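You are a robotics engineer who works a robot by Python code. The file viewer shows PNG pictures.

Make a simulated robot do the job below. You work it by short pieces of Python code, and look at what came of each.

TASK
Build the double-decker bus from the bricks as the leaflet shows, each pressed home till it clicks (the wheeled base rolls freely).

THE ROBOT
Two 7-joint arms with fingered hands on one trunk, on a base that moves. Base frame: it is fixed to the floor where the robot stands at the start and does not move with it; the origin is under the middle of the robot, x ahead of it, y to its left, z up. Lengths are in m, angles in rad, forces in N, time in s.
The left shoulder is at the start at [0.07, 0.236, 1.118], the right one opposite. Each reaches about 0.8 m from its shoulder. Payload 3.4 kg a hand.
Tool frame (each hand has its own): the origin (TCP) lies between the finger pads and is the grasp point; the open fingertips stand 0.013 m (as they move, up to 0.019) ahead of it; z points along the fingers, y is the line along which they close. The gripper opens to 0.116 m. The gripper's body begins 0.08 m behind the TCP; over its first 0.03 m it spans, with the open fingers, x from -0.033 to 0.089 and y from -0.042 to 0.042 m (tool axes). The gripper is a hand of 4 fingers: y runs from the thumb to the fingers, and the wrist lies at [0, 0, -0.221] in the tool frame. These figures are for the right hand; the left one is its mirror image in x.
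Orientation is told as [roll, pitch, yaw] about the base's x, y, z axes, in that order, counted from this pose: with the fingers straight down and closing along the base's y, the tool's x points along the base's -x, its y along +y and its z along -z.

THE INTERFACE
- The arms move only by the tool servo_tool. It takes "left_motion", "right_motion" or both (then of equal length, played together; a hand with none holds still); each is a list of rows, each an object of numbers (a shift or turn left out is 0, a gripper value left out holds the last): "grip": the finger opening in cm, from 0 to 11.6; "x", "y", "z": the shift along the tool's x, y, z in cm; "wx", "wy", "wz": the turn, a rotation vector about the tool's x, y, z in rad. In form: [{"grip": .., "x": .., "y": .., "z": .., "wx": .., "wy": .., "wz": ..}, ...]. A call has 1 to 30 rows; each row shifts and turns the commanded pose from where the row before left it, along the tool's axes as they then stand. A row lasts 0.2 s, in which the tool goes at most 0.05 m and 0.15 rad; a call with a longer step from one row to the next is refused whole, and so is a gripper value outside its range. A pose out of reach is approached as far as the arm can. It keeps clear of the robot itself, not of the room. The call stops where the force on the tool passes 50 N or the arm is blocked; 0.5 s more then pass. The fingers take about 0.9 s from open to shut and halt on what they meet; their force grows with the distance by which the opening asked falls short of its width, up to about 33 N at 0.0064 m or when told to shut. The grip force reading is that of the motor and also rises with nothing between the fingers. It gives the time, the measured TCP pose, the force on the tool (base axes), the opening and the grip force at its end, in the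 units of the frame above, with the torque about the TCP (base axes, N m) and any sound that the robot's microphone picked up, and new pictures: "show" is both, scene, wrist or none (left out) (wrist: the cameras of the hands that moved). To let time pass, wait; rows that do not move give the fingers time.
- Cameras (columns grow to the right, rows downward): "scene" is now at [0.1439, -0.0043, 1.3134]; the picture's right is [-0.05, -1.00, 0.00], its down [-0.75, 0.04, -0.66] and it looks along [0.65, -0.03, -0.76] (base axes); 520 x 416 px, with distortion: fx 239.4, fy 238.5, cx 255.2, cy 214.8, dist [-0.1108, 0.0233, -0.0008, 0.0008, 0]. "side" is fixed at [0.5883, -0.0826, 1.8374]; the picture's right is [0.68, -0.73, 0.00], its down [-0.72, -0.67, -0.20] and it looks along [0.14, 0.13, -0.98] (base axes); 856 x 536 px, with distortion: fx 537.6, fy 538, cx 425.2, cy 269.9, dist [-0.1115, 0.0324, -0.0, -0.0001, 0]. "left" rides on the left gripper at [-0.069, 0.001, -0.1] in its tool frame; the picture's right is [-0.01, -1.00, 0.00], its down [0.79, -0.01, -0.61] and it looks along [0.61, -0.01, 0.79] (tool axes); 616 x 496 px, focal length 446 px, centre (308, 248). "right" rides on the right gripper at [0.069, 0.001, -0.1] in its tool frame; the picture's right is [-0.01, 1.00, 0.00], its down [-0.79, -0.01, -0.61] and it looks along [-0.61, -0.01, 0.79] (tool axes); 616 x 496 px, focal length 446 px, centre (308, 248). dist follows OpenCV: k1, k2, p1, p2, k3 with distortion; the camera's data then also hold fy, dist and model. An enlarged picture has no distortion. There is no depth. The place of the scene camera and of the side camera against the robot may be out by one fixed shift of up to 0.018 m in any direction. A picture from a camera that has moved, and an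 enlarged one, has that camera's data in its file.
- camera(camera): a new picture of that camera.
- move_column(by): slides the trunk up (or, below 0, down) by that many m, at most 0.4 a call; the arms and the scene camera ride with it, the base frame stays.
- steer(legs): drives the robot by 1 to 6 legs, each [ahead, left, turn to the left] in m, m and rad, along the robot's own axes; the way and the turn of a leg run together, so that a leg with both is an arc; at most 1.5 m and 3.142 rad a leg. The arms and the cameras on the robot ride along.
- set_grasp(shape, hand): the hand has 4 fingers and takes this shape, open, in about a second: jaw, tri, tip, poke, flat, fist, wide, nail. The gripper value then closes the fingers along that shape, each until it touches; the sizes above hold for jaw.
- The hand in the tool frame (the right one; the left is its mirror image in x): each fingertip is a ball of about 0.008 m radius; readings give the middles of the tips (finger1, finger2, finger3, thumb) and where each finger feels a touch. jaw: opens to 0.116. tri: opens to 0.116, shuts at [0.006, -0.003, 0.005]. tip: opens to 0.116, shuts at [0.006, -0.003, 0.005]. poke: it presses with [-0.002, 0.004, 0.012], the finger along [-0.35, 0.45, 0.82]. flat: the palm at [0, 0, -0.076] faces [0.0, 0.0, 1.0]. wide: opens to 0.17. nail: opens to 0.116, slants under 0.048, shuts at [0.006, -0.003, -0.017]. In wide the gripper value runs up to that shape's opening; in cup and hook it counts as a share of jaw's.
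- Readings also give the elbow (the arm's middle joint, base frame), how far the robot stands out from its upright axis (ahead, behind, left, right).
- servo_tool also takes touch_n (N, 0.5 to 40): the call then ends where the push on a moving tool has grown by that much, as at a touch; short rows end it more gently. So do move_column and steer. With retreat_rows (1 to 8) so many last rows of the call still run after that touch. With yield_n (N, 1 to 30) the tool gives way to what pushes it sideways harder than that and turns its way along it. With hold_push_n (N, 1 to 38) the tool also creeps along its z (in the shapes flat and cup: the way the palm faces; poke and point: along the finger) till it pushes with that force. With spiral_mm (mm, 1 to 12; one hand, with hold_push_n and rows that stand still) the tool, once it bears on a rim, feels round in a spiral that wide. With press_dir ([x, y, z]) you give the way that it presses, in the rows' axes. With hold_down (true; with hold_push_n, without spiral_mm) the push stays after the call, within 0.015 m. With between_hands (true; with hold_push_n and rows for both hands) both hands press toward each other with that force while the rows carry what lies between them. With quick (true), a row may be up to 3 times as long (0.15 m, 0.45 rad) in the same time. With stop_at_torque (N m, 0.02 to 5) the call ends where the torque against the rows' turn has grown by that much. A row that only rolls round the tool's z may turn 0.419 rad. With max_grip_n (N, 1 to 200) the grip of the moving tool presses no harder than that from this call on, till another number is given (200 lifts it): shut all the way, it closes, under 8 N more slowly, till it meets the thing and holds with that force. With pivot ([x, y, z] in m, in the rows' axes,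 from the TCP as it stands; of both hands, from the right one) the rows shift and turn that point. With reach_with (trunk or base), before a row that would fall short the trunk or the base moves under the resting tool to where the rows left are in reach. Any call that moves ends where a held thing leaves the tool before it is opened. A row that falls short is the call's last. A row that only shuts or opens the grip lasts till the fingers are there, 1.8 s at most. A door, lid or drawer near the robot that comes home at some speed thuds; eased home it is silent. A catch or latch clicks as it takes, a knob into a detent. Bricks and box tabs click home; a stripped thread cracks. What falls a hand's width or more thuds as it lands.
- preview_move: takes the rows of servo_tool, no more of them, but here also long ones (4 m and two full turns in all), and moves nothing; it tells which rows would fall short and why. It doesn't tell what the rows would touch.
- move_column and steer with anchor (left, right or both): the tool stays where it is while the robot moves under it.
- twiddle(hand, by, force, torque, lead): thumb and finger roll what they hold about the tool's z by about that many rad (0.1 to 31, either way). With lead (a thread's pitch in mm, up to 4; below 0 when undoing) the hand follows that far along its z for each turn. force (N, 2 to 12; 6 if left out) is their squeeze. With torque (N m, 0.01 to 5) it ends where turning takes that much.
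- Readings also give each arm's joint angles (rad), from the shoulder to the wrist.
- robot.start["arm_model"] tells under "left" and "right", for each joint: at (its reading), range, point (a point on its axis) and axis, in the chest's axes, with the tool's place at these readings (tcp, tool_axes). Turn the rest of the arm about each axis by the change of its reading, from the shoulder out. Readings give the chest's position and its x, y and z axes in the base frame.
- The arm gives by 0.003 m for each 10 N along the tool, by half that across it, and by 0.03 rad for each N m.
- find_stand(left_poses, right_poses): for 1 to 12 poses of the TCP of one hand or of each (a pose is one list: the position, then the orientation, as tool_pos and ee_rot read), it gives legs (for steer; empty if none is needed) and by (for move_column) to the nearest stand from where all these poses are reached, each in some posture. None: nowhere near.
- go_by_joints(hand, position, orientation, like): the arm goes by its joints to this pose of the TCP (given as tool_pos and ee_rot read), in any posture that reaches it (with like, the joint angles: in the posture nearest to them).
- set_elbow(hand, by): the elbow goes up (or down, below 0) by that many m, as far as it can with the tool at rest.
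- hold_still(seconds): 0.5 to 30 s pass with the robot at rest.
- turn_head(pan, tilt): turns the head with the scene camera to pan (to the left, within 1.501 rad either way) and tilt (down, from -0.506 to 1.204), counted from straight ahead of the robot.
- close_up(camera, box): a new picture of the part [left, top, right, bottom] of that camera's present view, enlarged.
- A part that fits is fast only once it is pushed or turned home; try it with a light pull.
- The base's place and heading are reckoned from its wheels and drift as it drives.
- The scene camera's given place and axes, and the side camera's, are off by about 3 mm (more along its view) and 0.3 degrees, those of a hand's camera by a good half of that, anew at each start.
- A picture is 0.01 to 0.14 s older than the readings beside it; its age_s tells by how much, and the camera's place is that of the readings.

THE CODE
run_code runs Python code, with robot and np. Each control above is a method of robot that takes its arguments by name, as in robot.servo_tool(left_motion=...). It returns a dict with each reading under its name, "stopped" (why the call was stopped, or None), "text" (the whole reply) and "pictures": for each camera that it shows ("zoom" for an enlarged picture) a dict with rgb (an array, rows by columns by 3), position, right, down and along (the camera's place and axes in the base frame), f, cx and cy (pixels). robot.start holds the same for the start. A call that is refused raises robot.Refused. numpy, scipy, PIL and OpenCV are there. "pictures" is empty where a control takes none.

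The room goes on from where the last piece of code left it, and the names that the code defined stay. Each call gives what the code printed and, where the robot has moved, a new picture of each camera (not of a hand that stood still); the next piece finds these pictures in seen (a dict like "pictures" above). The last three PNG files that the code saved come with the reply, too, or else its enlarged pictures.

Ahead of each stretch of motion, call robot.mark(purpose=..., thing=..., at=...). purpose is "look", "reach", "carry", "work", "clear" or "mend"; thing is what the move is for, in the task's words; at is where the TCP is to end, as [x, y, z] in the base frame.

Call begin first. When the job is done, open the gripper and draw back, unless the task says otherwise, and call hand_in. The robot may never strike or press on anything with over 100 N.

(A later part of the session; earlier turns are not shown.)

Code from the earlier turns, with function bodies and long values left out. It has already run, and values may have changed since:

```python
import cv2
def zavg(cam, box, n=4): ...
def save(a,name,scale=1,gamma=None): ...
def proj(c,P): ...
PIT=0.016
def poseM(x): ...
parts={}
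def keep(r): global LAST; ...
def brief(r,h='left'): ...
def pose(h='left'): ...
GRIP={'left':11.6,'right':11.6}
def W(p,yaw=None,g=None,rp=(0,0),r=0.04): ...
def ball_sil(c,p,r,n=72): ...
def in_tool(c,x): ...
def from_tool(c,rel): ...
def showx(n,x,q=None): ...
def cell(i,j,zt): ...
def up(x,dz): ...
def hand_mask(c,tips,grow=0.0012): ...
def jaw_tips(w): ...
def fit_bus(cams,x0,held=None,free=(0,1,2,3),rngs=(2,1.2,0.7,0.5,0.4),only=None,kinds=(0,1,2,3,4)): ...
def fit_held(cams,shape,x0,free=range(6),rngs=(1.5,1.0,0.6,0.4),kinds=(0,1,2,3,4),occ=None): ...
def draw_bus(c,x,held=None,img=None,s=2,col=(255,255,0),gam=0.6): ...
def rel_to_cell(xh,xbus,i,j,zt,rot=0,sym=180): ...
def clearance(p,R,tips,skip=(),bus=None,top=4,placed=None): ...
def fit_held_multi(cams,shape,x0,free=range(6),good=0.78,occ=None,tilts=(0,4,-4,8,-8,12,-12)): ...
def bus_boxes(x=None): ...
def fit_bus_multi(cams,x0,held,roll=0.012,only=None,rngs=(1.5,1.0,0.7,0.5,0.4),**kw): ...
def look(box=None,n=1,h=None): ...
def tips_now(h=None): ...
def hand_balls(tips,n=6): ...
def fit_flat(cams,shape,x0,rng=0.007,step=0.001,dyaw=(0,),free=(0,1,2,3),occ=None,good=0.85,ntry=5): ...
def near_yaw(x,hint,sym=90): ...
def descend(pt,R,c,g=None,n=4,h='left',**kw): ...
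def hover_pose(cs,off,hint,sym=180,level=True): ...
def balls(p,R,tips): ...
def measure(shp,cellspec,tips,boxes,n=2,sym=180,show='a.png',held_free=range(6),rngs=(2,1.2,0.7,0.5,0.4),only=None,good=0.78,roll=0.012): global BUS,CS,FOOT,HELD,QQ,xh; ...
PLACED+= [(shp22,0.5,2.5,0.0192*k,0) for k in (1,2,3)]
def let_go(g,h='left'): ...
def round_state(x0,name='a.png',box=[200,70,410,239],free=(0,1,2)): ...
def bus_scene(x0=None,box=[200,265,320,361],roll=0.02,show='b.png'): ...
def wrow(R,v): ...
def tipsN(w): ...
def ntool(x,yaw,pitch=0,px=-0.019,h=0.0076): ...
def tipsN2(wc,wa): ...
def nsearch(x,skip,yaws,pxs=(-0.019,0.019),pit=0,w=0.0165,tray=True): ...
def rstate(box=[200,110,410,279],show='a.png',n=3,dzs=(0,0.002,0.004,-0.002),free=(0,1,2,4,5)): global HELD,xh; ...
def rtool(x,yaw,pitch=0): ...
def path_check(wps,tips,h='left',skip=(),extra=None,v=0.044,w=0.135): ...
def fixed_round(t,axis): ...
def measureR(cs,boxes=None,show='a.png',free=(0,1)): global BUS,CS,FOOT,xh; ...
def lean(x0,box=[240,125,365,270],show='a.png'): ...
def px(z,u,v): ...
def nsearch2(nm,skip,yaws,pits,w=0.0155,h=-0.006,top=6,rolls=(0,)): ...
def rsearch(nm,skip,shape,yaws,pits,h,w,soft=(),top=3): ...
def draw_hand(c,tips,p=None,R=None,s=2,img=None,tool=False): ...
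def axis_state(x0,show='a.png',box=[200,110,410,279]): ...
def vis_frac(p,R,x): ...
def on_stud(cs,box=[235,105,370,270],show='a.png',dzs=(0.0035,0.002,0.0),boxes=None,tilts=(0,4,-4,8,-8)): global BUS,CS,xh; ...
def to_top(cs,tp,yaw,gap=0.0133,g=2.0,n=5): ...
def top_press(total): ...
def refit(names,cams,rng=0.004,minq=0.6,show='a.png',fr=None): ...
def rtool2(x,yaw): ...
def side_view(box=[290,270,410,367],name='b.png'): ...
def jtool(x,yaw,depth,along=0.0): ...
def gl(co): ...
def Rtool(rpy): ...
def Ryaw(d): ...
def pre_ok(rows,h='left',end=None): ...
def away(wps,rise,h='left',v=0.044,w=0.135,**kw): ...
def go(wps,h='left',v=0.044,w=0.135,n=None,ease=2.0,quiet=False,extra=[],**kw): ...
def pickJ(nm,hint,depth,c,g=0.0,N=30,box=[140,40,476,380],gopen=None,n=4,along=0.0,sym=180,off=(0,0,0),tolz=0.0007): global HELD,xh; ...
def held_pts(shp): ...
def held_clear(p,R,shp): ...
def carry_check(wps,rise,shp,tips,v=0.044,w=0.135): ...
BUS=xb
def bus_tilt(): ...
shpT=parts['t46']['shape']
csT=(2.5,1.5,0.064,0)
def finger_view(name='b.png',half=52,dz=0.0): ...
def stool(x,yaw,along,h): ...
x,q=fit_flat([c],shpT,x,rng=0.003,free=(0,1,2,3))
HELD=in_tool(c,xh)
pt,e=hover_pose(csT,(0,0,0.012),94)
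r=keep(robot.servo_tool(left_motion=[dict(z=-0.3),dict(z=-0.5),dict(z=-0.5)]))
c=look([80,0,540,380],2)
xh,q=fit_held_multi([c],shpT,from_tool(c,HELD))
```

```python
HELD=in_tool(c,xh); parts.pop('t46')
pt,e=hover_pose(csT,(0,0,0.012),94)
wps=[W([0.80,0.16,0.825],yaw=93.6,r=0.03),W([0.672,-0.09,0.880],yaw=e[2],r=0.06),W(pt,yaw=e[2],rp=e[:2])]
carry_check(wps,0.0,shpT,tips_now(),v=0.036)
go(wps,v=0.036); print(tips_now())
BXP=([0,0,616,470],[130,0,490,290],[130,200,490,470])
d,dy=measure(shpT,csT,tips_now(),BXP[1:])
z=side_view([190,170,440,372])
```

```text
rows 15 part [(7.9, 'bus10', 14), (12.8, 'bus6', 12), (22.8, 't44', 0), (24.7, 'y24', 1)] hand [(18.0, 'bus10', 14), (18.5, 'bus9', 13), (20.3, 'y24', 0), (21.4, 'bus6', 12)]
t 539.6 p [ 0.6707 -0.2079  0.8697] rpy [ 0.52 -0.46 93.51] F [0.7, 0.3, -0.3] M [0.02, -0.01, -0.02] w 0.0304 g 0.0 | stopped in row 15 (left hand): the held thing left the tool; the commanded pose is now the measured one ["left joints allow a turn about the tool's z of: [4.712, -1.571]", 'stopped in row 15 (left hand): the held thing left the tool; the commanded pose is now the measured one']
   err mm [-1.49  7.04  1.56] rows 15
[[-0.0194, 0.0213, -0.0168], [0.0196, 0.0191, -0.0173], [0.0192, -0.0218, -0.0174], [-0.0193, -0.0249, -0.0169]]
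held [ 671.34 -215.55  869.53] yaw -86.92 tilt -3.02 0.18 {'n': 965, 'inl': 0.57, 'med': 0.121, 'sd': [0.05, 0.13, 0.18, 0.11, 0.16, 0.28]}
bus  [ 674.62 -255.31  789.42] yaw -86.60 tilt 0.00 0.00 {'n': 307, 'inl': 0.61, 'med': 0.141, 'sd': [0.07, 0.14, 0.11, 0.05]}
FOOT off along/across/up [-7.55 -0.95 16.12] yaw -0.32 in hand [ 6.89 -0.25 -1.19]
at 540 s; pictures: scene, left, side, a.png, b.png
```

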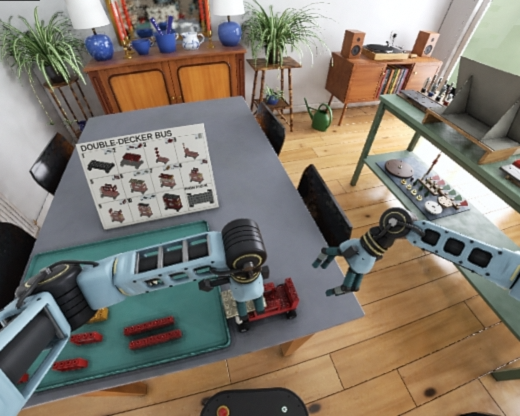

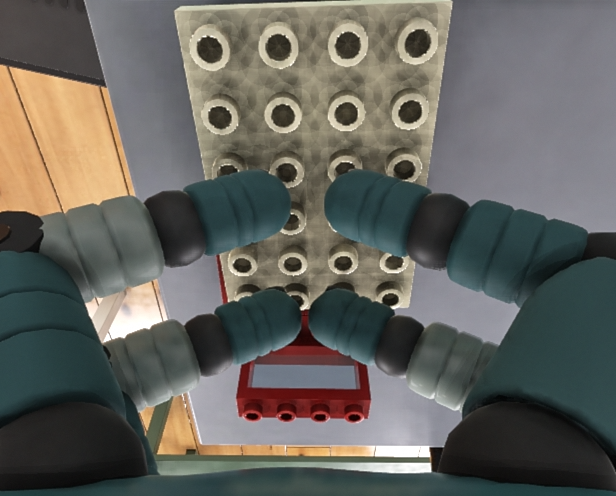

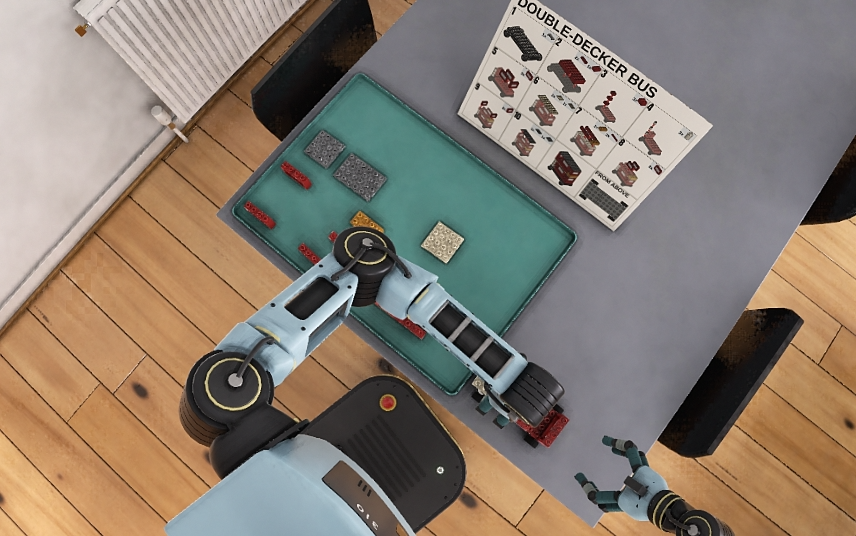

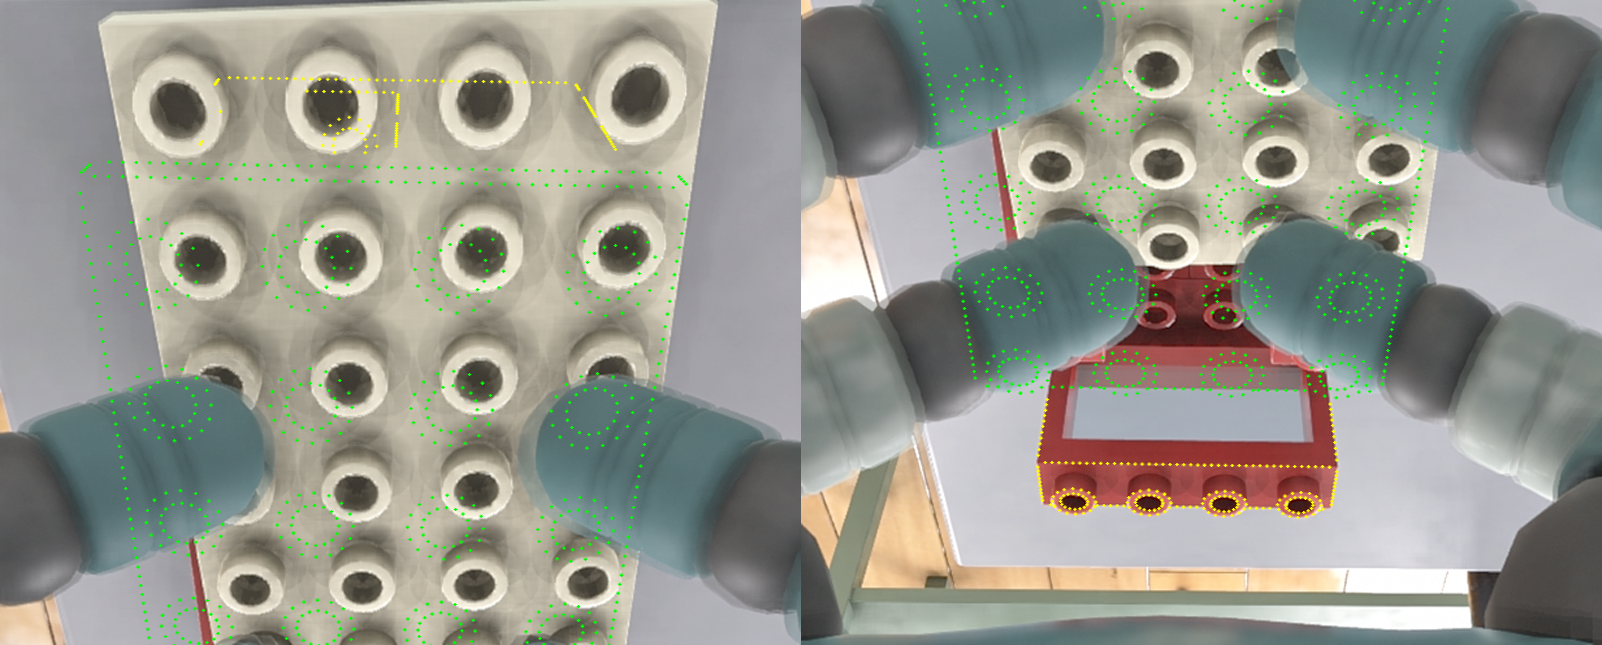

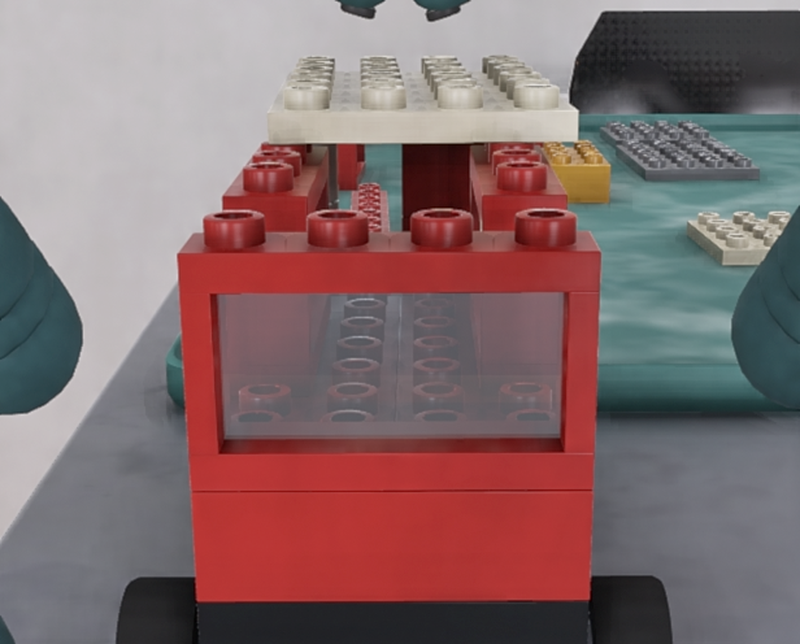

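```python
r=keep(robot.hold_still(seconds=0.5)); print(tips_now())
CS=[look(b,2) for b in ([130,0,490,290],[130,200,490,470])]
for c in CS: c['mask']=hand_mask(c,tips_now())
best=None
for al in (-0.026,-0.022,-0.018,-0.014):
    for ac in (0,0.003):
        x0=cell(2.5,1.5,0.064+0.004); x0[:3]+=poseM(BUS)[0]@[al,ac,0.002]
        x_,q=fit_held(CS,shpT,x0,free=range(6),rngs=(3,2,1.2,0.7,0.5,0.4))
        if best is None or q['inl']>best[1]['inl']: best=(x_,q)
xh,q=best; showx('plate',xh,q)
xB,q2=fit_bus_multi(CS,BUS,(shpT,xh)); showx('bus',xB,q2)
print(rel_to_cell(xh,xB,*csT,sym=180))
save(np.hstack([draw_bus(c,xB,(shpT,xh),s=1.3) for c in CS]),'a.png')
import linecache
hits=[(k,''.join(v[2])) for k,v in linecache.cache.items() if len(v)==4 and ('ntool' in ''.join(v[2]) or "'nail'" in ''.join(v[2]))]
print(len(hits),[h[0] for h in hits])
```

```text
[[-0.019, 0.0062, -0.0172], [0.0189, 0.0058, -0.016], [0.0181, -0.0069, -0.0163], [-0.0195, -0.0069, -0.0164]]
plate [ 674.7  -201.13  858.36] yaw -84.18 tilt -0.34 0.29 {'n': 935, 'inl': 0.95, 'med': 0.037, 'sd': [0.02, 0.03, 0.06, 0.03, 0.09, 0.12]}
bus [ 674.76 -255.57  789.23] yaw -86.70 tilt 0.00 0.00 {'n': 225, 'inl': 0.72, 'med': 0.122, 'sd': [0.1, 0.42, 0.28, 0.1]}
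(array([-0.02236016,  0.00308068,  0.00513022]), np.float64(2.5204540143613343))
25 ['code163', 'code165', 'code166', 'code170', 'code171', 'code175', 'code176', 'code177', 'code184', 'code187', 'code208', 'code209', 'code210', 'code212', 'code214', 'code217', 'code230', 'code231', 'code232', 'code233', 'code234', 'code265', 'code275', 'code276', 'code286']
at 541 s; pictures: scene, left, side, a.png
```

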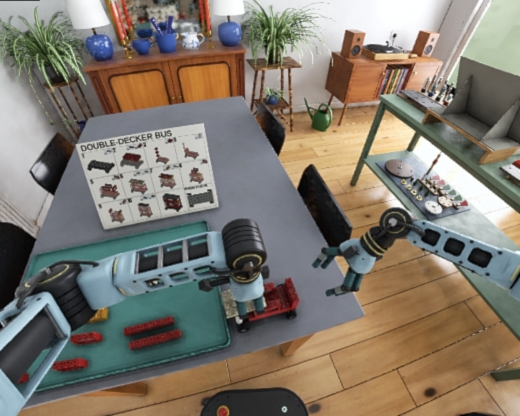

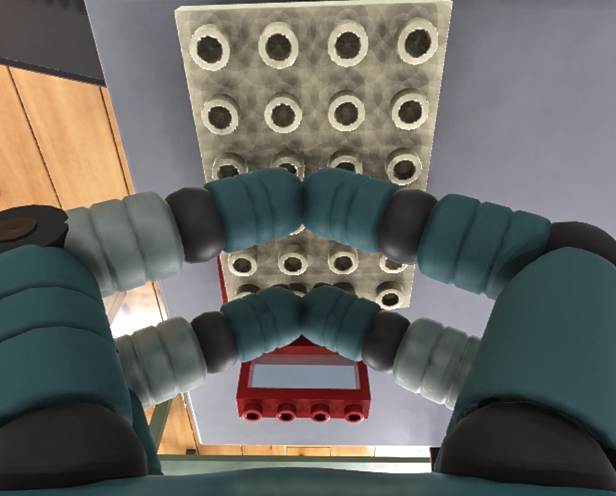

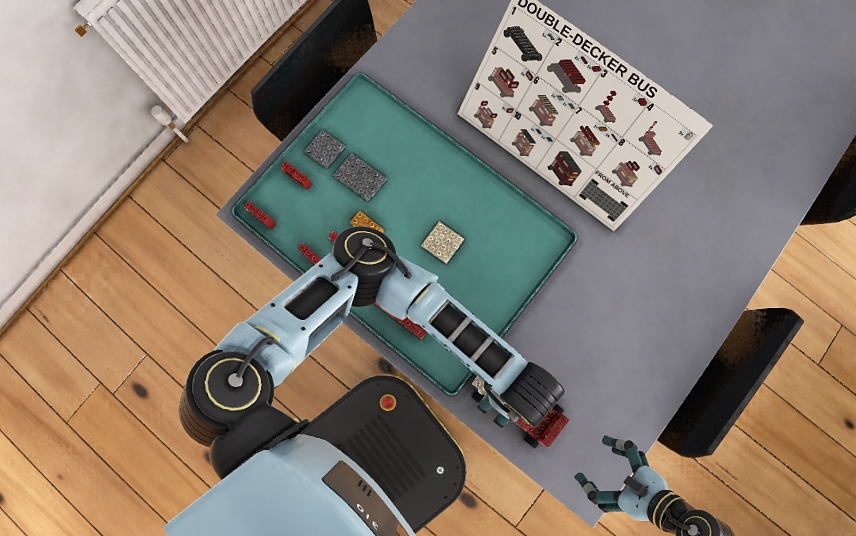

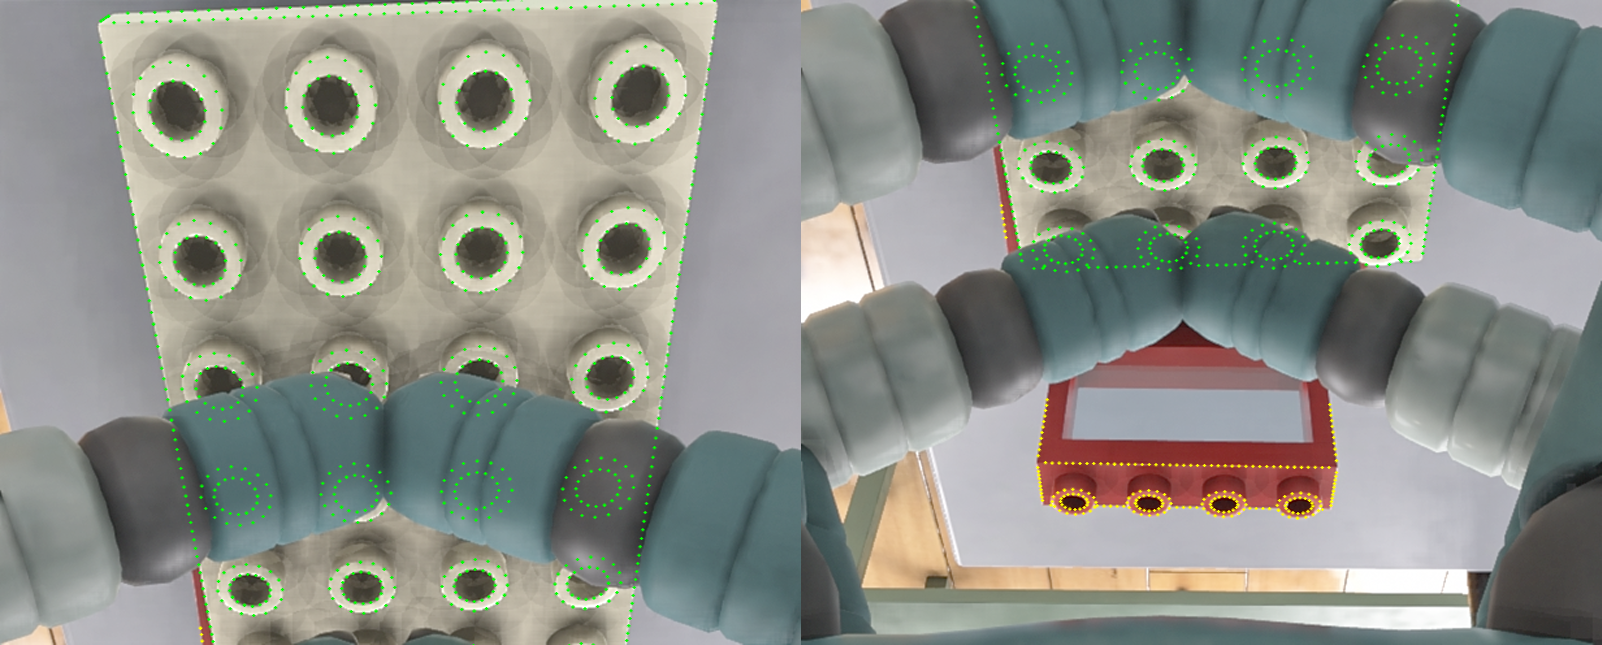

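```python
XP=xh.copy()
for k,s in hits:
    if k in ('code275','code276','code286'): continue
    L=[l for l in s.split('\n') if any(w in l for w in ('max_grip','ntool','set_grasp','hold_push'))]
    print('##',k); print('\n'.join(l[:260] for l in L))
```

```text
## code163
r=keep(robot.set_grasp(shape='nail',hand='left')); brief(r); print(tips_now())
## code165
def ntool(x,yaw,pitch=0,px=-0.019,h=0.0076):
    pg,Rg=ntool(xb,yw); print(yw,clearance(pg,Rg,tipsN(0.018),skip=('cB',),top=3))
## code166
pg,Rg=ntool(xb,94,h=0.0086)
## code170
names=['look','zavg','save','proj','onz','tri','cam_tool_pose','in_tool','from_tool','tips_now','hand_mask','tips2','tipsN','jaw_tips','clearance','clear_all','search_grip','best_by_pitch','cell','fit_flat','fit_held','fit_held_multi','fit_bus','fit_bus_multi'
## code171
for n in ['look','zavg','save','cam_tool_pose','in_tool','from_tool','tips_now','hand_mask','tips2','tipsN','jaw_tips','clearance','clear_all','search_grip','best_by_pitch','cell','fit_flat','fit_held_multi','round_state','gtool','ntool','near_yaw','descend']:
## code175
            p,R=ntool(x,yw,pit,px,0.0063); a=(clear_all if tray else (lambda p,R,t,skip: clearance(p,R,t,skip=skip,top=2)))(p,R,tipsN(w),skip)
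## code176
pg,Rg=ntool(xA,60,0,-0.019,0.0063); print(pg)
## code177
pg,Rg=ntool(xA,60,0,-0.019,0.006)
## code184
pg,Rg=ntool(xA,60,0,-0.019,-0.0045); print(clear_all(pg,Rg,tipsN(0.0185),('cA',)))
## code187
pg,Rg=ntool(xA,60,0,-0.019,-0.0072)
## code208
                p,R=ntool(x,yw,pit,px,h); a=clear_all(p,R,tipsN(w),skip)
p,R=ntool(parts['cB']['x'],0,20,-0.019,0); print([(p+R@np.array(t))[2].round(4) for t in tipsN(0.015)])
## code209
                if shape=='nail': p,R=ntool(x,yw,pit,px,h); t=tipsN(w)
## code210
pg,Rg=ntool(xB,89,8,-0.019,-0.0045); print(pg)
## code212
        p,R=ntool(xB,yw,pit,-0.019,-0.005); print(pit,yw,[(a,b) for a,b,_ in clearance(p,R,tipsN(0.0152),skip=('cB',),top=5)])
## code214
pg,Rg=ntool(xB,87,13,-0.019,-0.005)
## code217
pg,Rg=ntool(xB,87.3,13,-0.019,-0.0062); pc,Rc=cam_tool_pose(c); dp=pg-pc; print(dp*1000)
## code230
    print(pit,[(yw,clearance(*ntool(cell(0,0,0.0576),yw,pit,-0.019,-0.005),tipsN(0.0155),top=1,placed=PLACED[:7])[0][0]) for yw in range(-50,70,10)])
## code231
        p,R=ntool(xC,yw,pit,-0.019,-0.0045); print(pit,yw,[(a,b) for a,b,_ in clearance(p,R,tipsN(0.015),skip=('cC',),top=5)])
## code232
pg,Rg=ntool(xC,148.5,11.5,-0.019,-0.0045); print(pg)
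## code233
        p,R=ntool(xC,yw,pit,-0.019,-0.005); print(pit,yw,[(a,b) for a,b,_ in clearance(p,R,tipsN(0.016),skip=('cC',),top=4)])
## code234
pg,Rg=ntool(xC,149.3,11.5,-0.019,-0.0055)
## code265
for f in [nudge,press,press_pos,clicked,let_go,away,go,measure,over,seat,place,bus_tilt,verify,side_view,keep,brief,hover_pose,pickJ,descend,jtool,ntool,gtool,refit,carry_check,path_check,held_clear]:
at 541 s; pictures: none, as the robot has not moved
```

```python
parts['t46']=dict(shape=shpT,x=XP.copy()); BUS=xB.copy()
pg,Rg=jtool(XP,near_yaw(XP,94,180),0.002)
robot.mark(purpose='mend',thing='tan 4x6 plate, slipped onto the bus',at=list(map(float,pg)))
descend(pg+[0,0,0.026],Rg,CS[0],n=3)
r=keep(robot.set_grasp(shape='jaw',hand='left')); GRIP['left']=11.6; brief(r); print(tips_now())
CS=[look(b,2) for b in ([130,0,490,290],[130,200,490,470])]
for c in CS: c['mask']=hand_mask(c,tips_now())
xh,q=fit_held_multi(CS,shpT,XP); showx('plate',xh,q); XP=xh.copy(); parts['t46']['x']=XP.copy()
xB,q2=fit_bus_multi(CS,BUS,(shpT,xh)); showx('bus',xB,q2); BUS=xB
print(rel_to_cell(xh,xB,*csT,sym=180))
save(np.hstack([draw_bus(c,xB,(shpT,xh),s=1.3) for c in CS]),'a.png')
```

```text
move [ 4.1  7.6 19. ] [-0.54 -0.65  2.29]
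t 542.8 p [ 0.6748 -0.1978  0.8888] rpy [ 0.11  0.11 95.86] F [0.3, -0.6, -0.4] M [0.01, -0.01, -0.03] w 0.0 g 5.8 | None ["left joints allow a turn about the tool's z of: [4.712, -1.571]"]
t 543.7 p [ 0.6747 -0.1978  0.8888] rpy [ 0.23  0.11 95.86] F [-0.1, -0.2, 0.9] M [-0.03, 0.02, -0.04] w 0.114 g 0.0 | None []
[[-0.0186, 0.0632, 0.0051], [0.0184, 0.0618, 0.0048], [0.0186, -0.0624, 0.0064], [-0.0188, -0.0652, 0.0048]]
plate [ 675.67 -200.52  859.98] yaw -84.24 tilt -0.33 0.33 {'n': 1991, 'inl': 0.98, 'med': 0.037, 'sd': [0.01, 0.03, 0.06, 0.02, 0.06, 0.07]}
bus [ 675.59 -255.13  790.47] yaw -86.73 tilt 0.00 0.00 {'n': 588, 'inl': 0.62, 'med': 0.14, 'sd': [0.05, 0.19, 0.16, 0.06]}
(array([-0.02251028,  0.00319519,  0.00551447]), np.float64(2.4954025842531706))
at 544 s; pictures: scene, left, side, a.png
```

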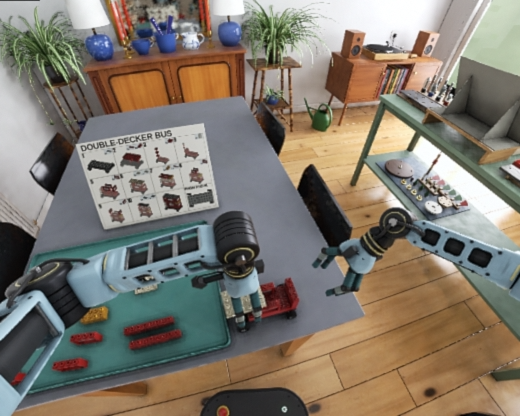

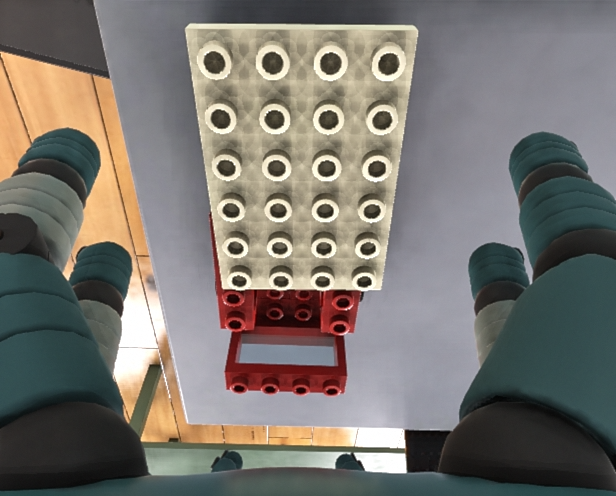

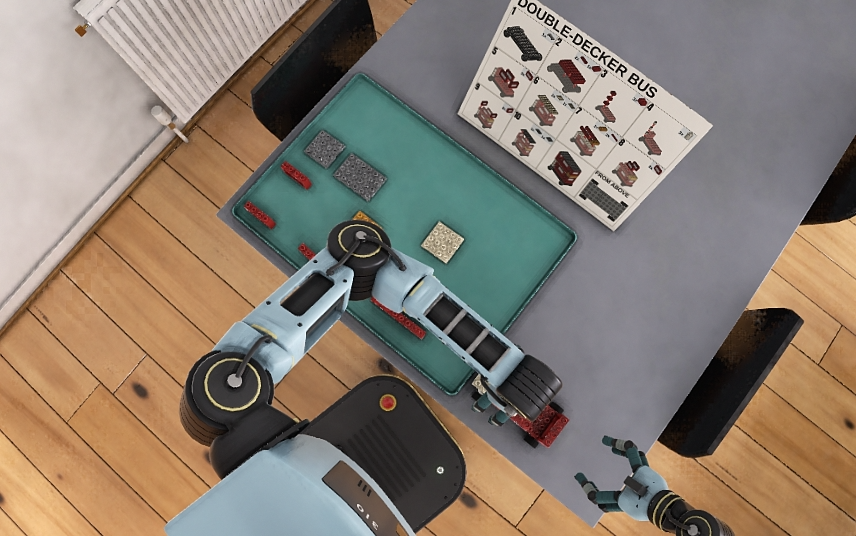

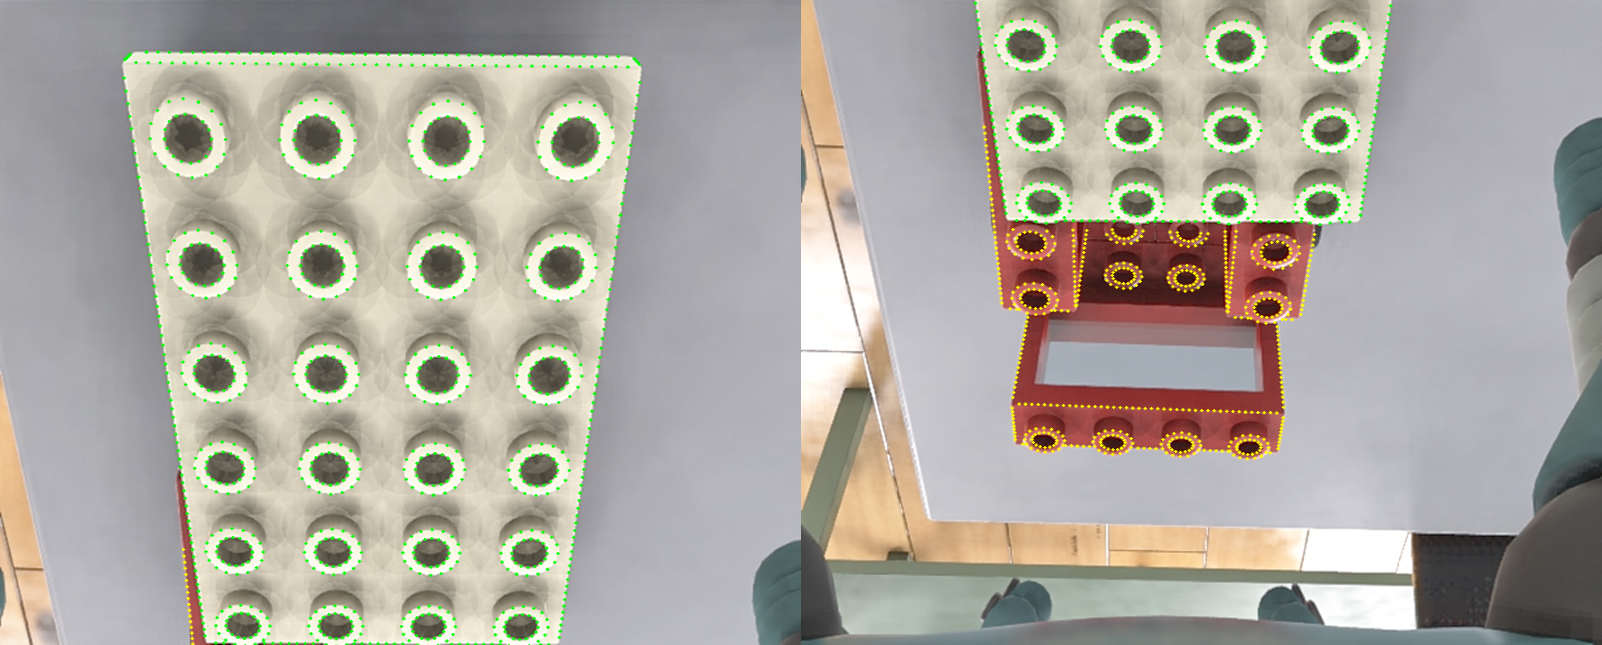

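```python
pg,Rg=jtool(XP,near_yaw(XP,94,180),0.0022); print(clearance(pg,Rg,jaw_tips(0.076),top=4))
descend(pg,Rg,CS[0],g=7.6,n=4)
c=look([80,0,540,380],2); c['mask']=hand_mask(c,tips_now()); xh,q=fit_held_multi([c],shpT,XP); showx('plate',xh,q); XP=xh.copy()
print('in tool',(in_tool(c,xh)[0]*1000).round(2),in_tool(c,xh)[1].round(3),tips_now())
z=side_view([190,170,440,372])
```

```text
[(6.0, 'bus11', 1), (6.0, 't46', 1), (7.3, 'bus9', 0), (11.0, 'bus6', 3)]
move [  0.2  -1.3 -26.2] [ 0.08 -0.23  0.05]
t 545.1 p [ 0.6771 -0.1992  0.8622] rpy [-0.29  0.17 95.74] F [0.2, 0.5, -0.6] M [0.02, -0.02, -0.01] w 0.0757 g 0.1 | None ["left joints allow a turn about the tool's z of: [4.712, -1.745]"]
plate [ 675.78 -200.87  859.3 ] yaw -84.36 tilt -0.36 0.32 {'n': 1376, 'inl': 0.98, 'med': 0.044, 'sd': [0.02, 0.03, 0.05, 0.03, 0.06, 0.09]}
in tool [-0.18  0.56  2.61] [[ 1.    -0.001 -0.004]
 [-0.001 -1.    -0.01 ]
 [-0.004  0.01  -1.   ]] [[-0.0189, 0.0458, 0.0054], [0.0197, 0.045, 0.0052], [0.0196, -0.0467, 0.0047], [-0.0187, -0.0463, 0.0043]]
at 545 s; pictures: scene, left, side, b.png
```

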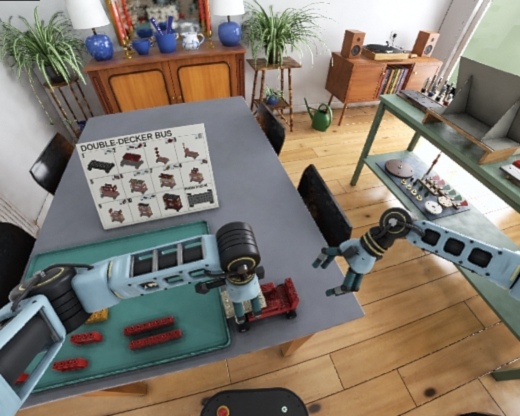

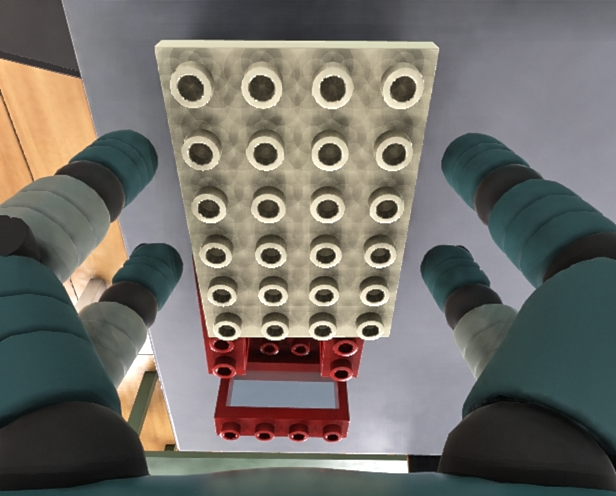

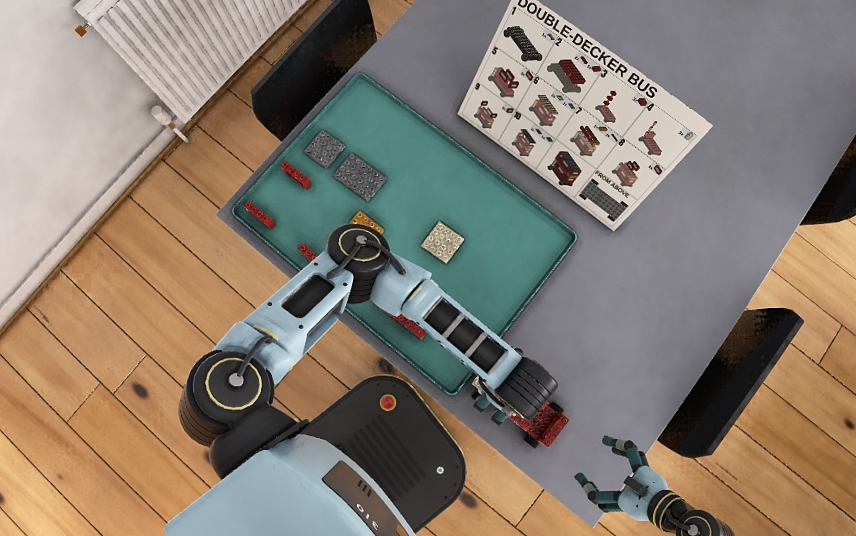

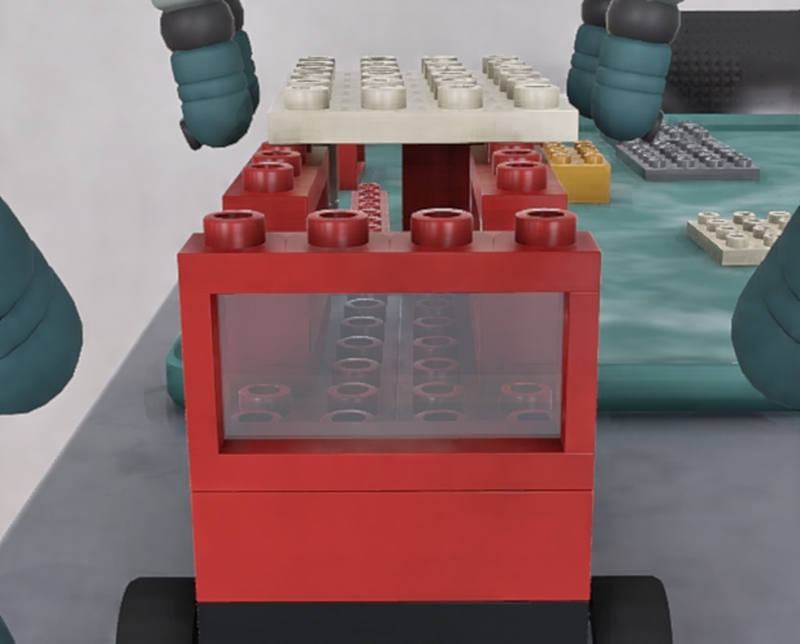

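```python
CS=[look(b,3) for b in ([130,20,490,310],[170,270,420,470])]
for c in CS: c['mask']=hand_mask(c,tips_now())
xh,q=fit_held_multi(CS,shpT,XP); showx('plate',xh,q)
for nm,kw,b0 in (('level',dict(),BUS.copy()),('tilt=plate',dict(),np.r_[BUS[:4],xh[4:6]]),('windows only',dict(only=[10,11]),np.r_[BUS[:4],xh[4:6]]),('6dof',dict(free=range(6)),BUS.copy())):
    xB,q2=fit_bus(CS,b0,(shpT,xh),rngs=(2,1.2,0.7,0.5,0.4),**kw); showx(nm,xB,q2); d_,y_=rel_to_cell(xh,xB,*csT,sym=180); print('    ',(d_*1000).round(2),round(y_,2))
save(np.hstack([draw_bus(c,xB,(shpT,xh),s=1.3) for c in CS]),'a.png')
```

```text
plate [ 675.82 -200.87  859.33] yaw -84.33 tilt -0.34 0.27 {'n': 1589, 'inl': 0.98, 'med': 0.03, 'sd': [0.01, 0.03, 0.05, 0.03, 0.05, 0.07]}
level [ 675.55 -255.16  790.29] yaw -86.78 tilt 0.00 0.00 {'n': 503, 'inl': 0.7, 'med': 0.125, 'sd': [0.08, 0.25, 0.17, 0.09]}
     [-22.19   3.31   5.04] 2.45
tilt=plate [ 675.29 -256.48  789.39] yaw -86.78 tilt -0.34 0.27 {'n': 488, 'inl': 0.72, 'med': 0.116, 'sd': [0.06, 0.21, 0.14, 0.07]}
     [-23.1    3.3    6.27] 2.45
windows only [ 675.29 -256.87  789.1 ] yaw -86.80 tilt -0.34 0.27 {'n': 207, 'inl': 0.94, 'med': 0.067, 'sd': [0.07, 0.26, 0.2, 0.14]}
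     [-23.48   3.29   6.56] 2.47
6dof [ 675.4  -255.51  790.05] yaw -86.86 tilt -0.10 0.24 {'n': 505, 'inl': 0.74, 'med': 0.121, 'sd': [0.09, 0.36, 0.25, 0.09, 0.09, 0.1]}
     [-22.43   3.12   5.37] 2.52
at 545 s; pictures: a.png
```

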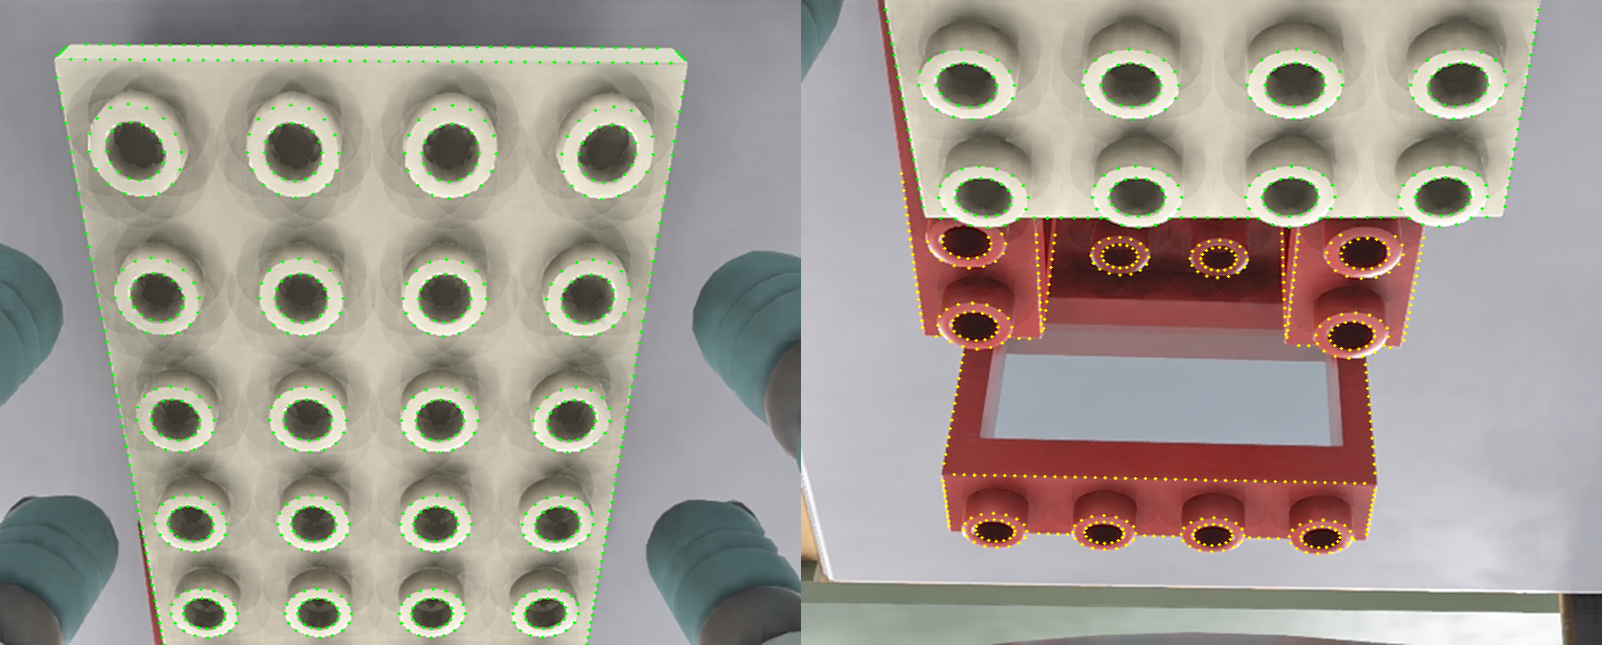

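```python
zr=look([235,250,395,379],4,h='right'); zr['mask']=np.zeros(zr['rgb'].shape[:2],bool)
def right_bus(z,b0,xp,shp):
    best=None
    for dx in (-0.002,0,0.002):
        for dz in (-0.002,0,0.002):
            b=b0.copy(); b[0]+=dx; b[2]+=dz; p_=xp.copy(); p_[0]+=dx; p_[2]+=dz
            x_,q=fit_bus([z],b,(shp,p_),free=(0,1,2,3),rngs=(2,1.2,0.7,0.5,0.4))
            if best is None or q['inl']>best[1]['inl']: best=(x_,q)
    return best
b0=BUS.copy(); b0[2]=0.7913
xr,q=right_bus(zr,b0,xh,shpT); showx('bus(right)',xr,q)
p0=xh.copy(); p0[:3]+=xr[:3]-b0[:3]; p0[4:6]=0
xpr,q=fit_held([zr],shpT,p0,free=(0,2),occ=[(s,np.r_[x_[:3]+xr[:3]-BUS[:3],x_[3:]]) for s,x_ in bus_boxes()],rngs=(2,1.2,0.7,0.5,0.4)); showx('plate(right)',xpr,q)
print(rel_to_cell(xpr,xr,*csT,sym=180))
im=draw_bus(zr,xr,(shpT,xpr),s=2.2); save(np.ascontiguousarray(im[::-1,::-1]),'a.png')
zs=zavg('scene',[205,265,305,345],4); save(zs,'b.png',2.0,gamma=0.8)
```

```text
bus(right) [ 675.21 -247.06  790.6 ] yaw -86.64 tilt 0.00 0.00 {'n': 564, 'inl': 0.77, 'med': 0.108, 'sd': [0.05, 0.45, 0.08, 0.06]}
plate(right) [ 675.44 -192.8   858.84] yaw -84.33 tilt 0.00 0.00 {'n': 1355, 'inl': 0.68, 'med': 0.125, 'sd': [0.05, 0.02]}
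(array([-0.02215149,  0.00340995,  0.00423779]), np.float64(2.307965219835893))
at 545 s; pictures: a.png, b.png
```

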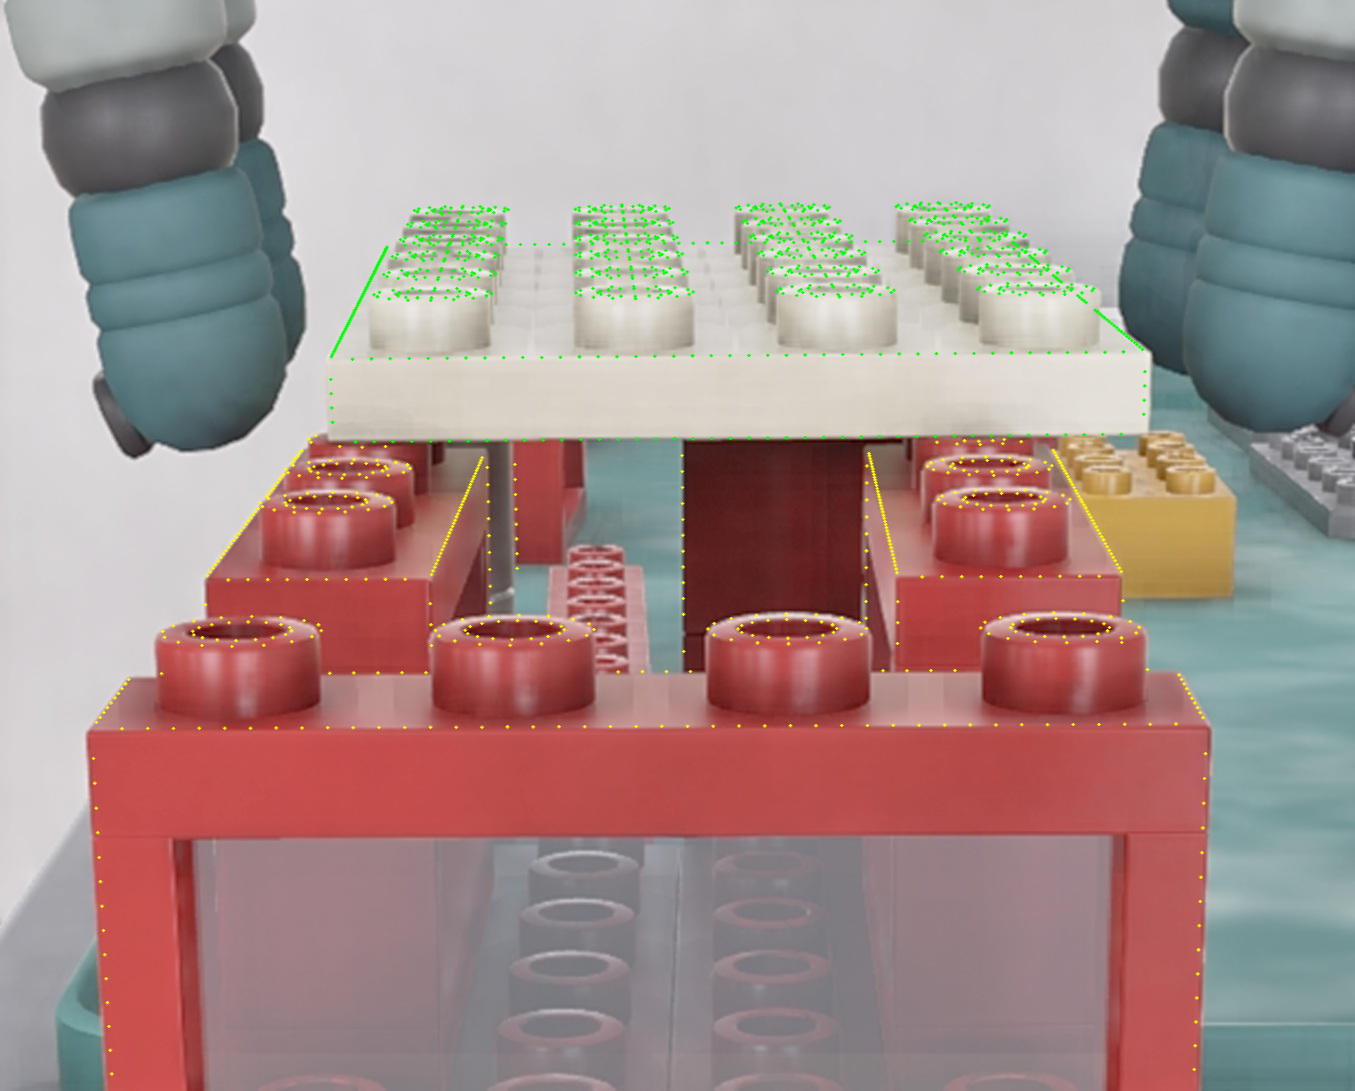

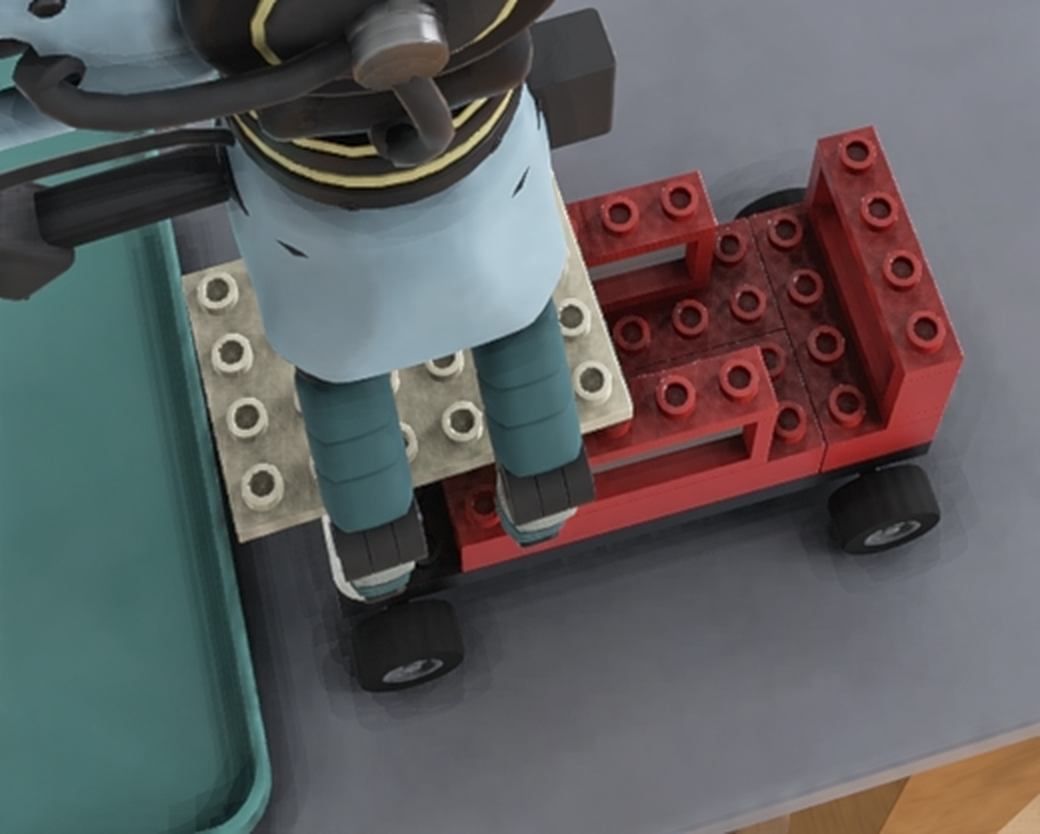

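```python
def world_mask(c,h='left',grow=0.002):
    p,R=pose(h); m=np.zeros(c['rgb'].shape[:2],np.uint8); Bl=hand_balls(tips_now(h),8)
    Bl=np.vstack([Bl,[[sx,sy,z_,0.03] for sx in (-0.01,0.01) for sy in (-0.018,0.018) for z_ in (-0.095,-0.12,-0.15,-0.18,-0.22)]])
    for b in Bl:
        cv2.fillConvexPoly(m,proj(c,ball_sil(c,R@b[:3]+p,b[3]+grow,20)).round().astype(np.int32),1)
    return m>0
def rel_pose(xp,xb):
    Rb,tb=poseM(xb); return Rb.T@(xp[:3]-tb),xp[3]-xb[3]
def apply_rel(rel,xb,tilt=(0,0)):
    Rb,tb=poseM(xb); return np.r_[tb+Rb@rel[0],xb[3]+rel[1],tilt[0],tilt[1]]
def occ_for(xb):
    Rb,tb=poseM(xb); out=[]
    for e in PLACED:
        out.append((e[0],np.r_[tb+Rb@np.array([(e[1]-4.5)*PIT,(e[2]-1.5)*PIT,e[3]]),xb[3]+np.pi/2*e[4],0,0]))
    return out
RB={'right':xr.copy(),'ref':BUS.copy()}
TB=np.radians([-0.34,0.29])
def right_rel(shp,xp,xb,box=[235,250,395,379],show=None):
    z=look(box,3,h='right'); z['mask']=world_mask(z)
    b0=RB['right'].copy(); b0[:2]+=xb[:2]-RB['ref'][:2]; rel=rel_pose(xp,xb); tl=xp[4:6]-TB
    xr,q=fit_bus([z],b0,(shp,apply_rel(rel,b0,tl)),free=(0,1,2,3),rngs=(2,1.2,0.7,0.5,0.4)); best=None
    for dz in (0,-0.001,0.001):
        x_,q2=fit_held([z],shp,up(apply_rel(rel,xr,tl),dz-0.0008),free=(0,2),occ=occ_for(xr),rngs=(1.5,1.0,0.7,0.5,0.4))
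        if best is None or q2['inl']>best[1]['inl']: best=(x_,q2)
    RB['right']=xr.copy(); RB['ref']=xb.copy()
    if show: save(np.ascontiguousarray(draw_bus(z,xr,(shp,best[0]),s=1.6)[::-1,::-1]),show)
    return rel_pose(best[0],xr)[0],(q['inl'],best[1]['inl'])
def scene_rel(shp,xp,xb,rel,box=[205,265,305,345],show=None):
    z=zavg('scene',box,3); z['position']=np.array(z['position'])+[0.0074,-0.0056,-0.0005]; z['mask']=world_mask(z,grow=0.005)
    b0=xb.copy(); b0[2]=0.7885
    xs,q=fit_bus_multi([z],b0,(shp,apply_rel(rel,b0)),roll=0.006,free=(0,1,3),rngs=(2,1.3,0.9,0.7))
    x_,q2=fit_held([z],shp,apply_rel(rel,xs),free=(0,1),occ=occ_for(xs),rngs=(2,1.3,0.9,0.7))
    if show: save(draw_bus(z,xs,(shp,x_),s=1.8),show)
    return rel_pose(x_,xs)[0],(q['inl'],q2['inl'],q2['n'])
def measure2(shp,cs,boxes,sym=180,show='a.png',scene=False,rbox=[235,250,395,379]):
    global HELD,BUS,xh,CS,FOOT
    CS=[look(b,2) for b in boxes]
    for c in CS: c['mask']=hand_mask(c,tips_now())
    xh,q=fit_held_multi(CS,shp,from_tool(CS[0],HELD),occ=bus_boxes()); showx('held',xh,q); HELD=in_tool(CS[0],xh)
    xB,q2=fit_bus_multi(CS,BUS,(shp,xh)); rl=rel_pose(xh,xB)[0]
    rr,qq=right_rel(shp,xh,xB,box=rbox,show='b.png')
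    b=xB.copy(); dz=rl[2]-rr[2]; b[2]+=dz; b[:3]-=poseM(b)[0][:,0]*0.8*dz
    xB,q2=fit_bus(CS,b,(shp,xh),free=(0,1,3),rngs=(1,0.7,0.5,0.4)); showx('bus ',xB,q2); BUS=xB
    d,dy=rel_to_cell(xh,xB,*cs,sym=sym); c0=np.array([(cs[0]-4.5)*PIT,(cs[1]-1.5)*PIT,cs[2]])
    print('left alone',((rl-c0)*1000).round(2),'right',((rr-c0)*1000).round(2),qq)
    if scene: rs,qs=scene_rel(shp,xh,xB,rel_pose(xh,xB),show='c.png'); print('scene',((rs-c0)*1000).round(2),qs)
    d[1]=(d[1]+rr[1]-c0[1])/2
    print('OFF along/across/up',(d*1000).round(2),'yaw',round(dy,2),'tilt',np.degrees(xh[4:6]-TB).round(2),'in hand',(HELD[0]*1000).round(2))
    if show: save(np.hstack([draw_bus(c,xB,(shp,xh),s=1.3) for c in CS]),show)
    R,t=poseM(xh); FOOT=t-R[:,2]*shp[2]
    return d,dy
HELD=in_tool(CS[0],xh)
BXP=([130,20,490,310],[170,270,420,470])
d,dy=measure2(shpT,csT,BXP,scene=True)
```

```text
held [ 675.82 -200.87  859.33] yaw -84.33 tilt -0.34 0.27 {'n': 1589, 'inl': 0.98, 'med': 0.029, 'sd': [0.01, 0.03, 0.05, 0.03, 0.05, 0.07]}
bus  [ 675.32 -254.03  791.08] yaw -86.63 tilt 0.00 0.00 {'n': 466, 'inl': 0.73, 'med': 0.113, 'sd': [0.08, 0.05, 0.08]}
left alone [-22.19   3.2    5.03] right [-22.18   3.37   4.24] (0.75, 0.68)
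scene [-20.39   3.44   4.24] (0.53, 0.72, 164)
OFF along/across/up [-21.04   3.49   4.24] yaw 2.3 tilt [-0.   -0.02] in hand [-0.18  0.53  2.58]
at 545 s; pictures: b.png, c.png, a.png
```

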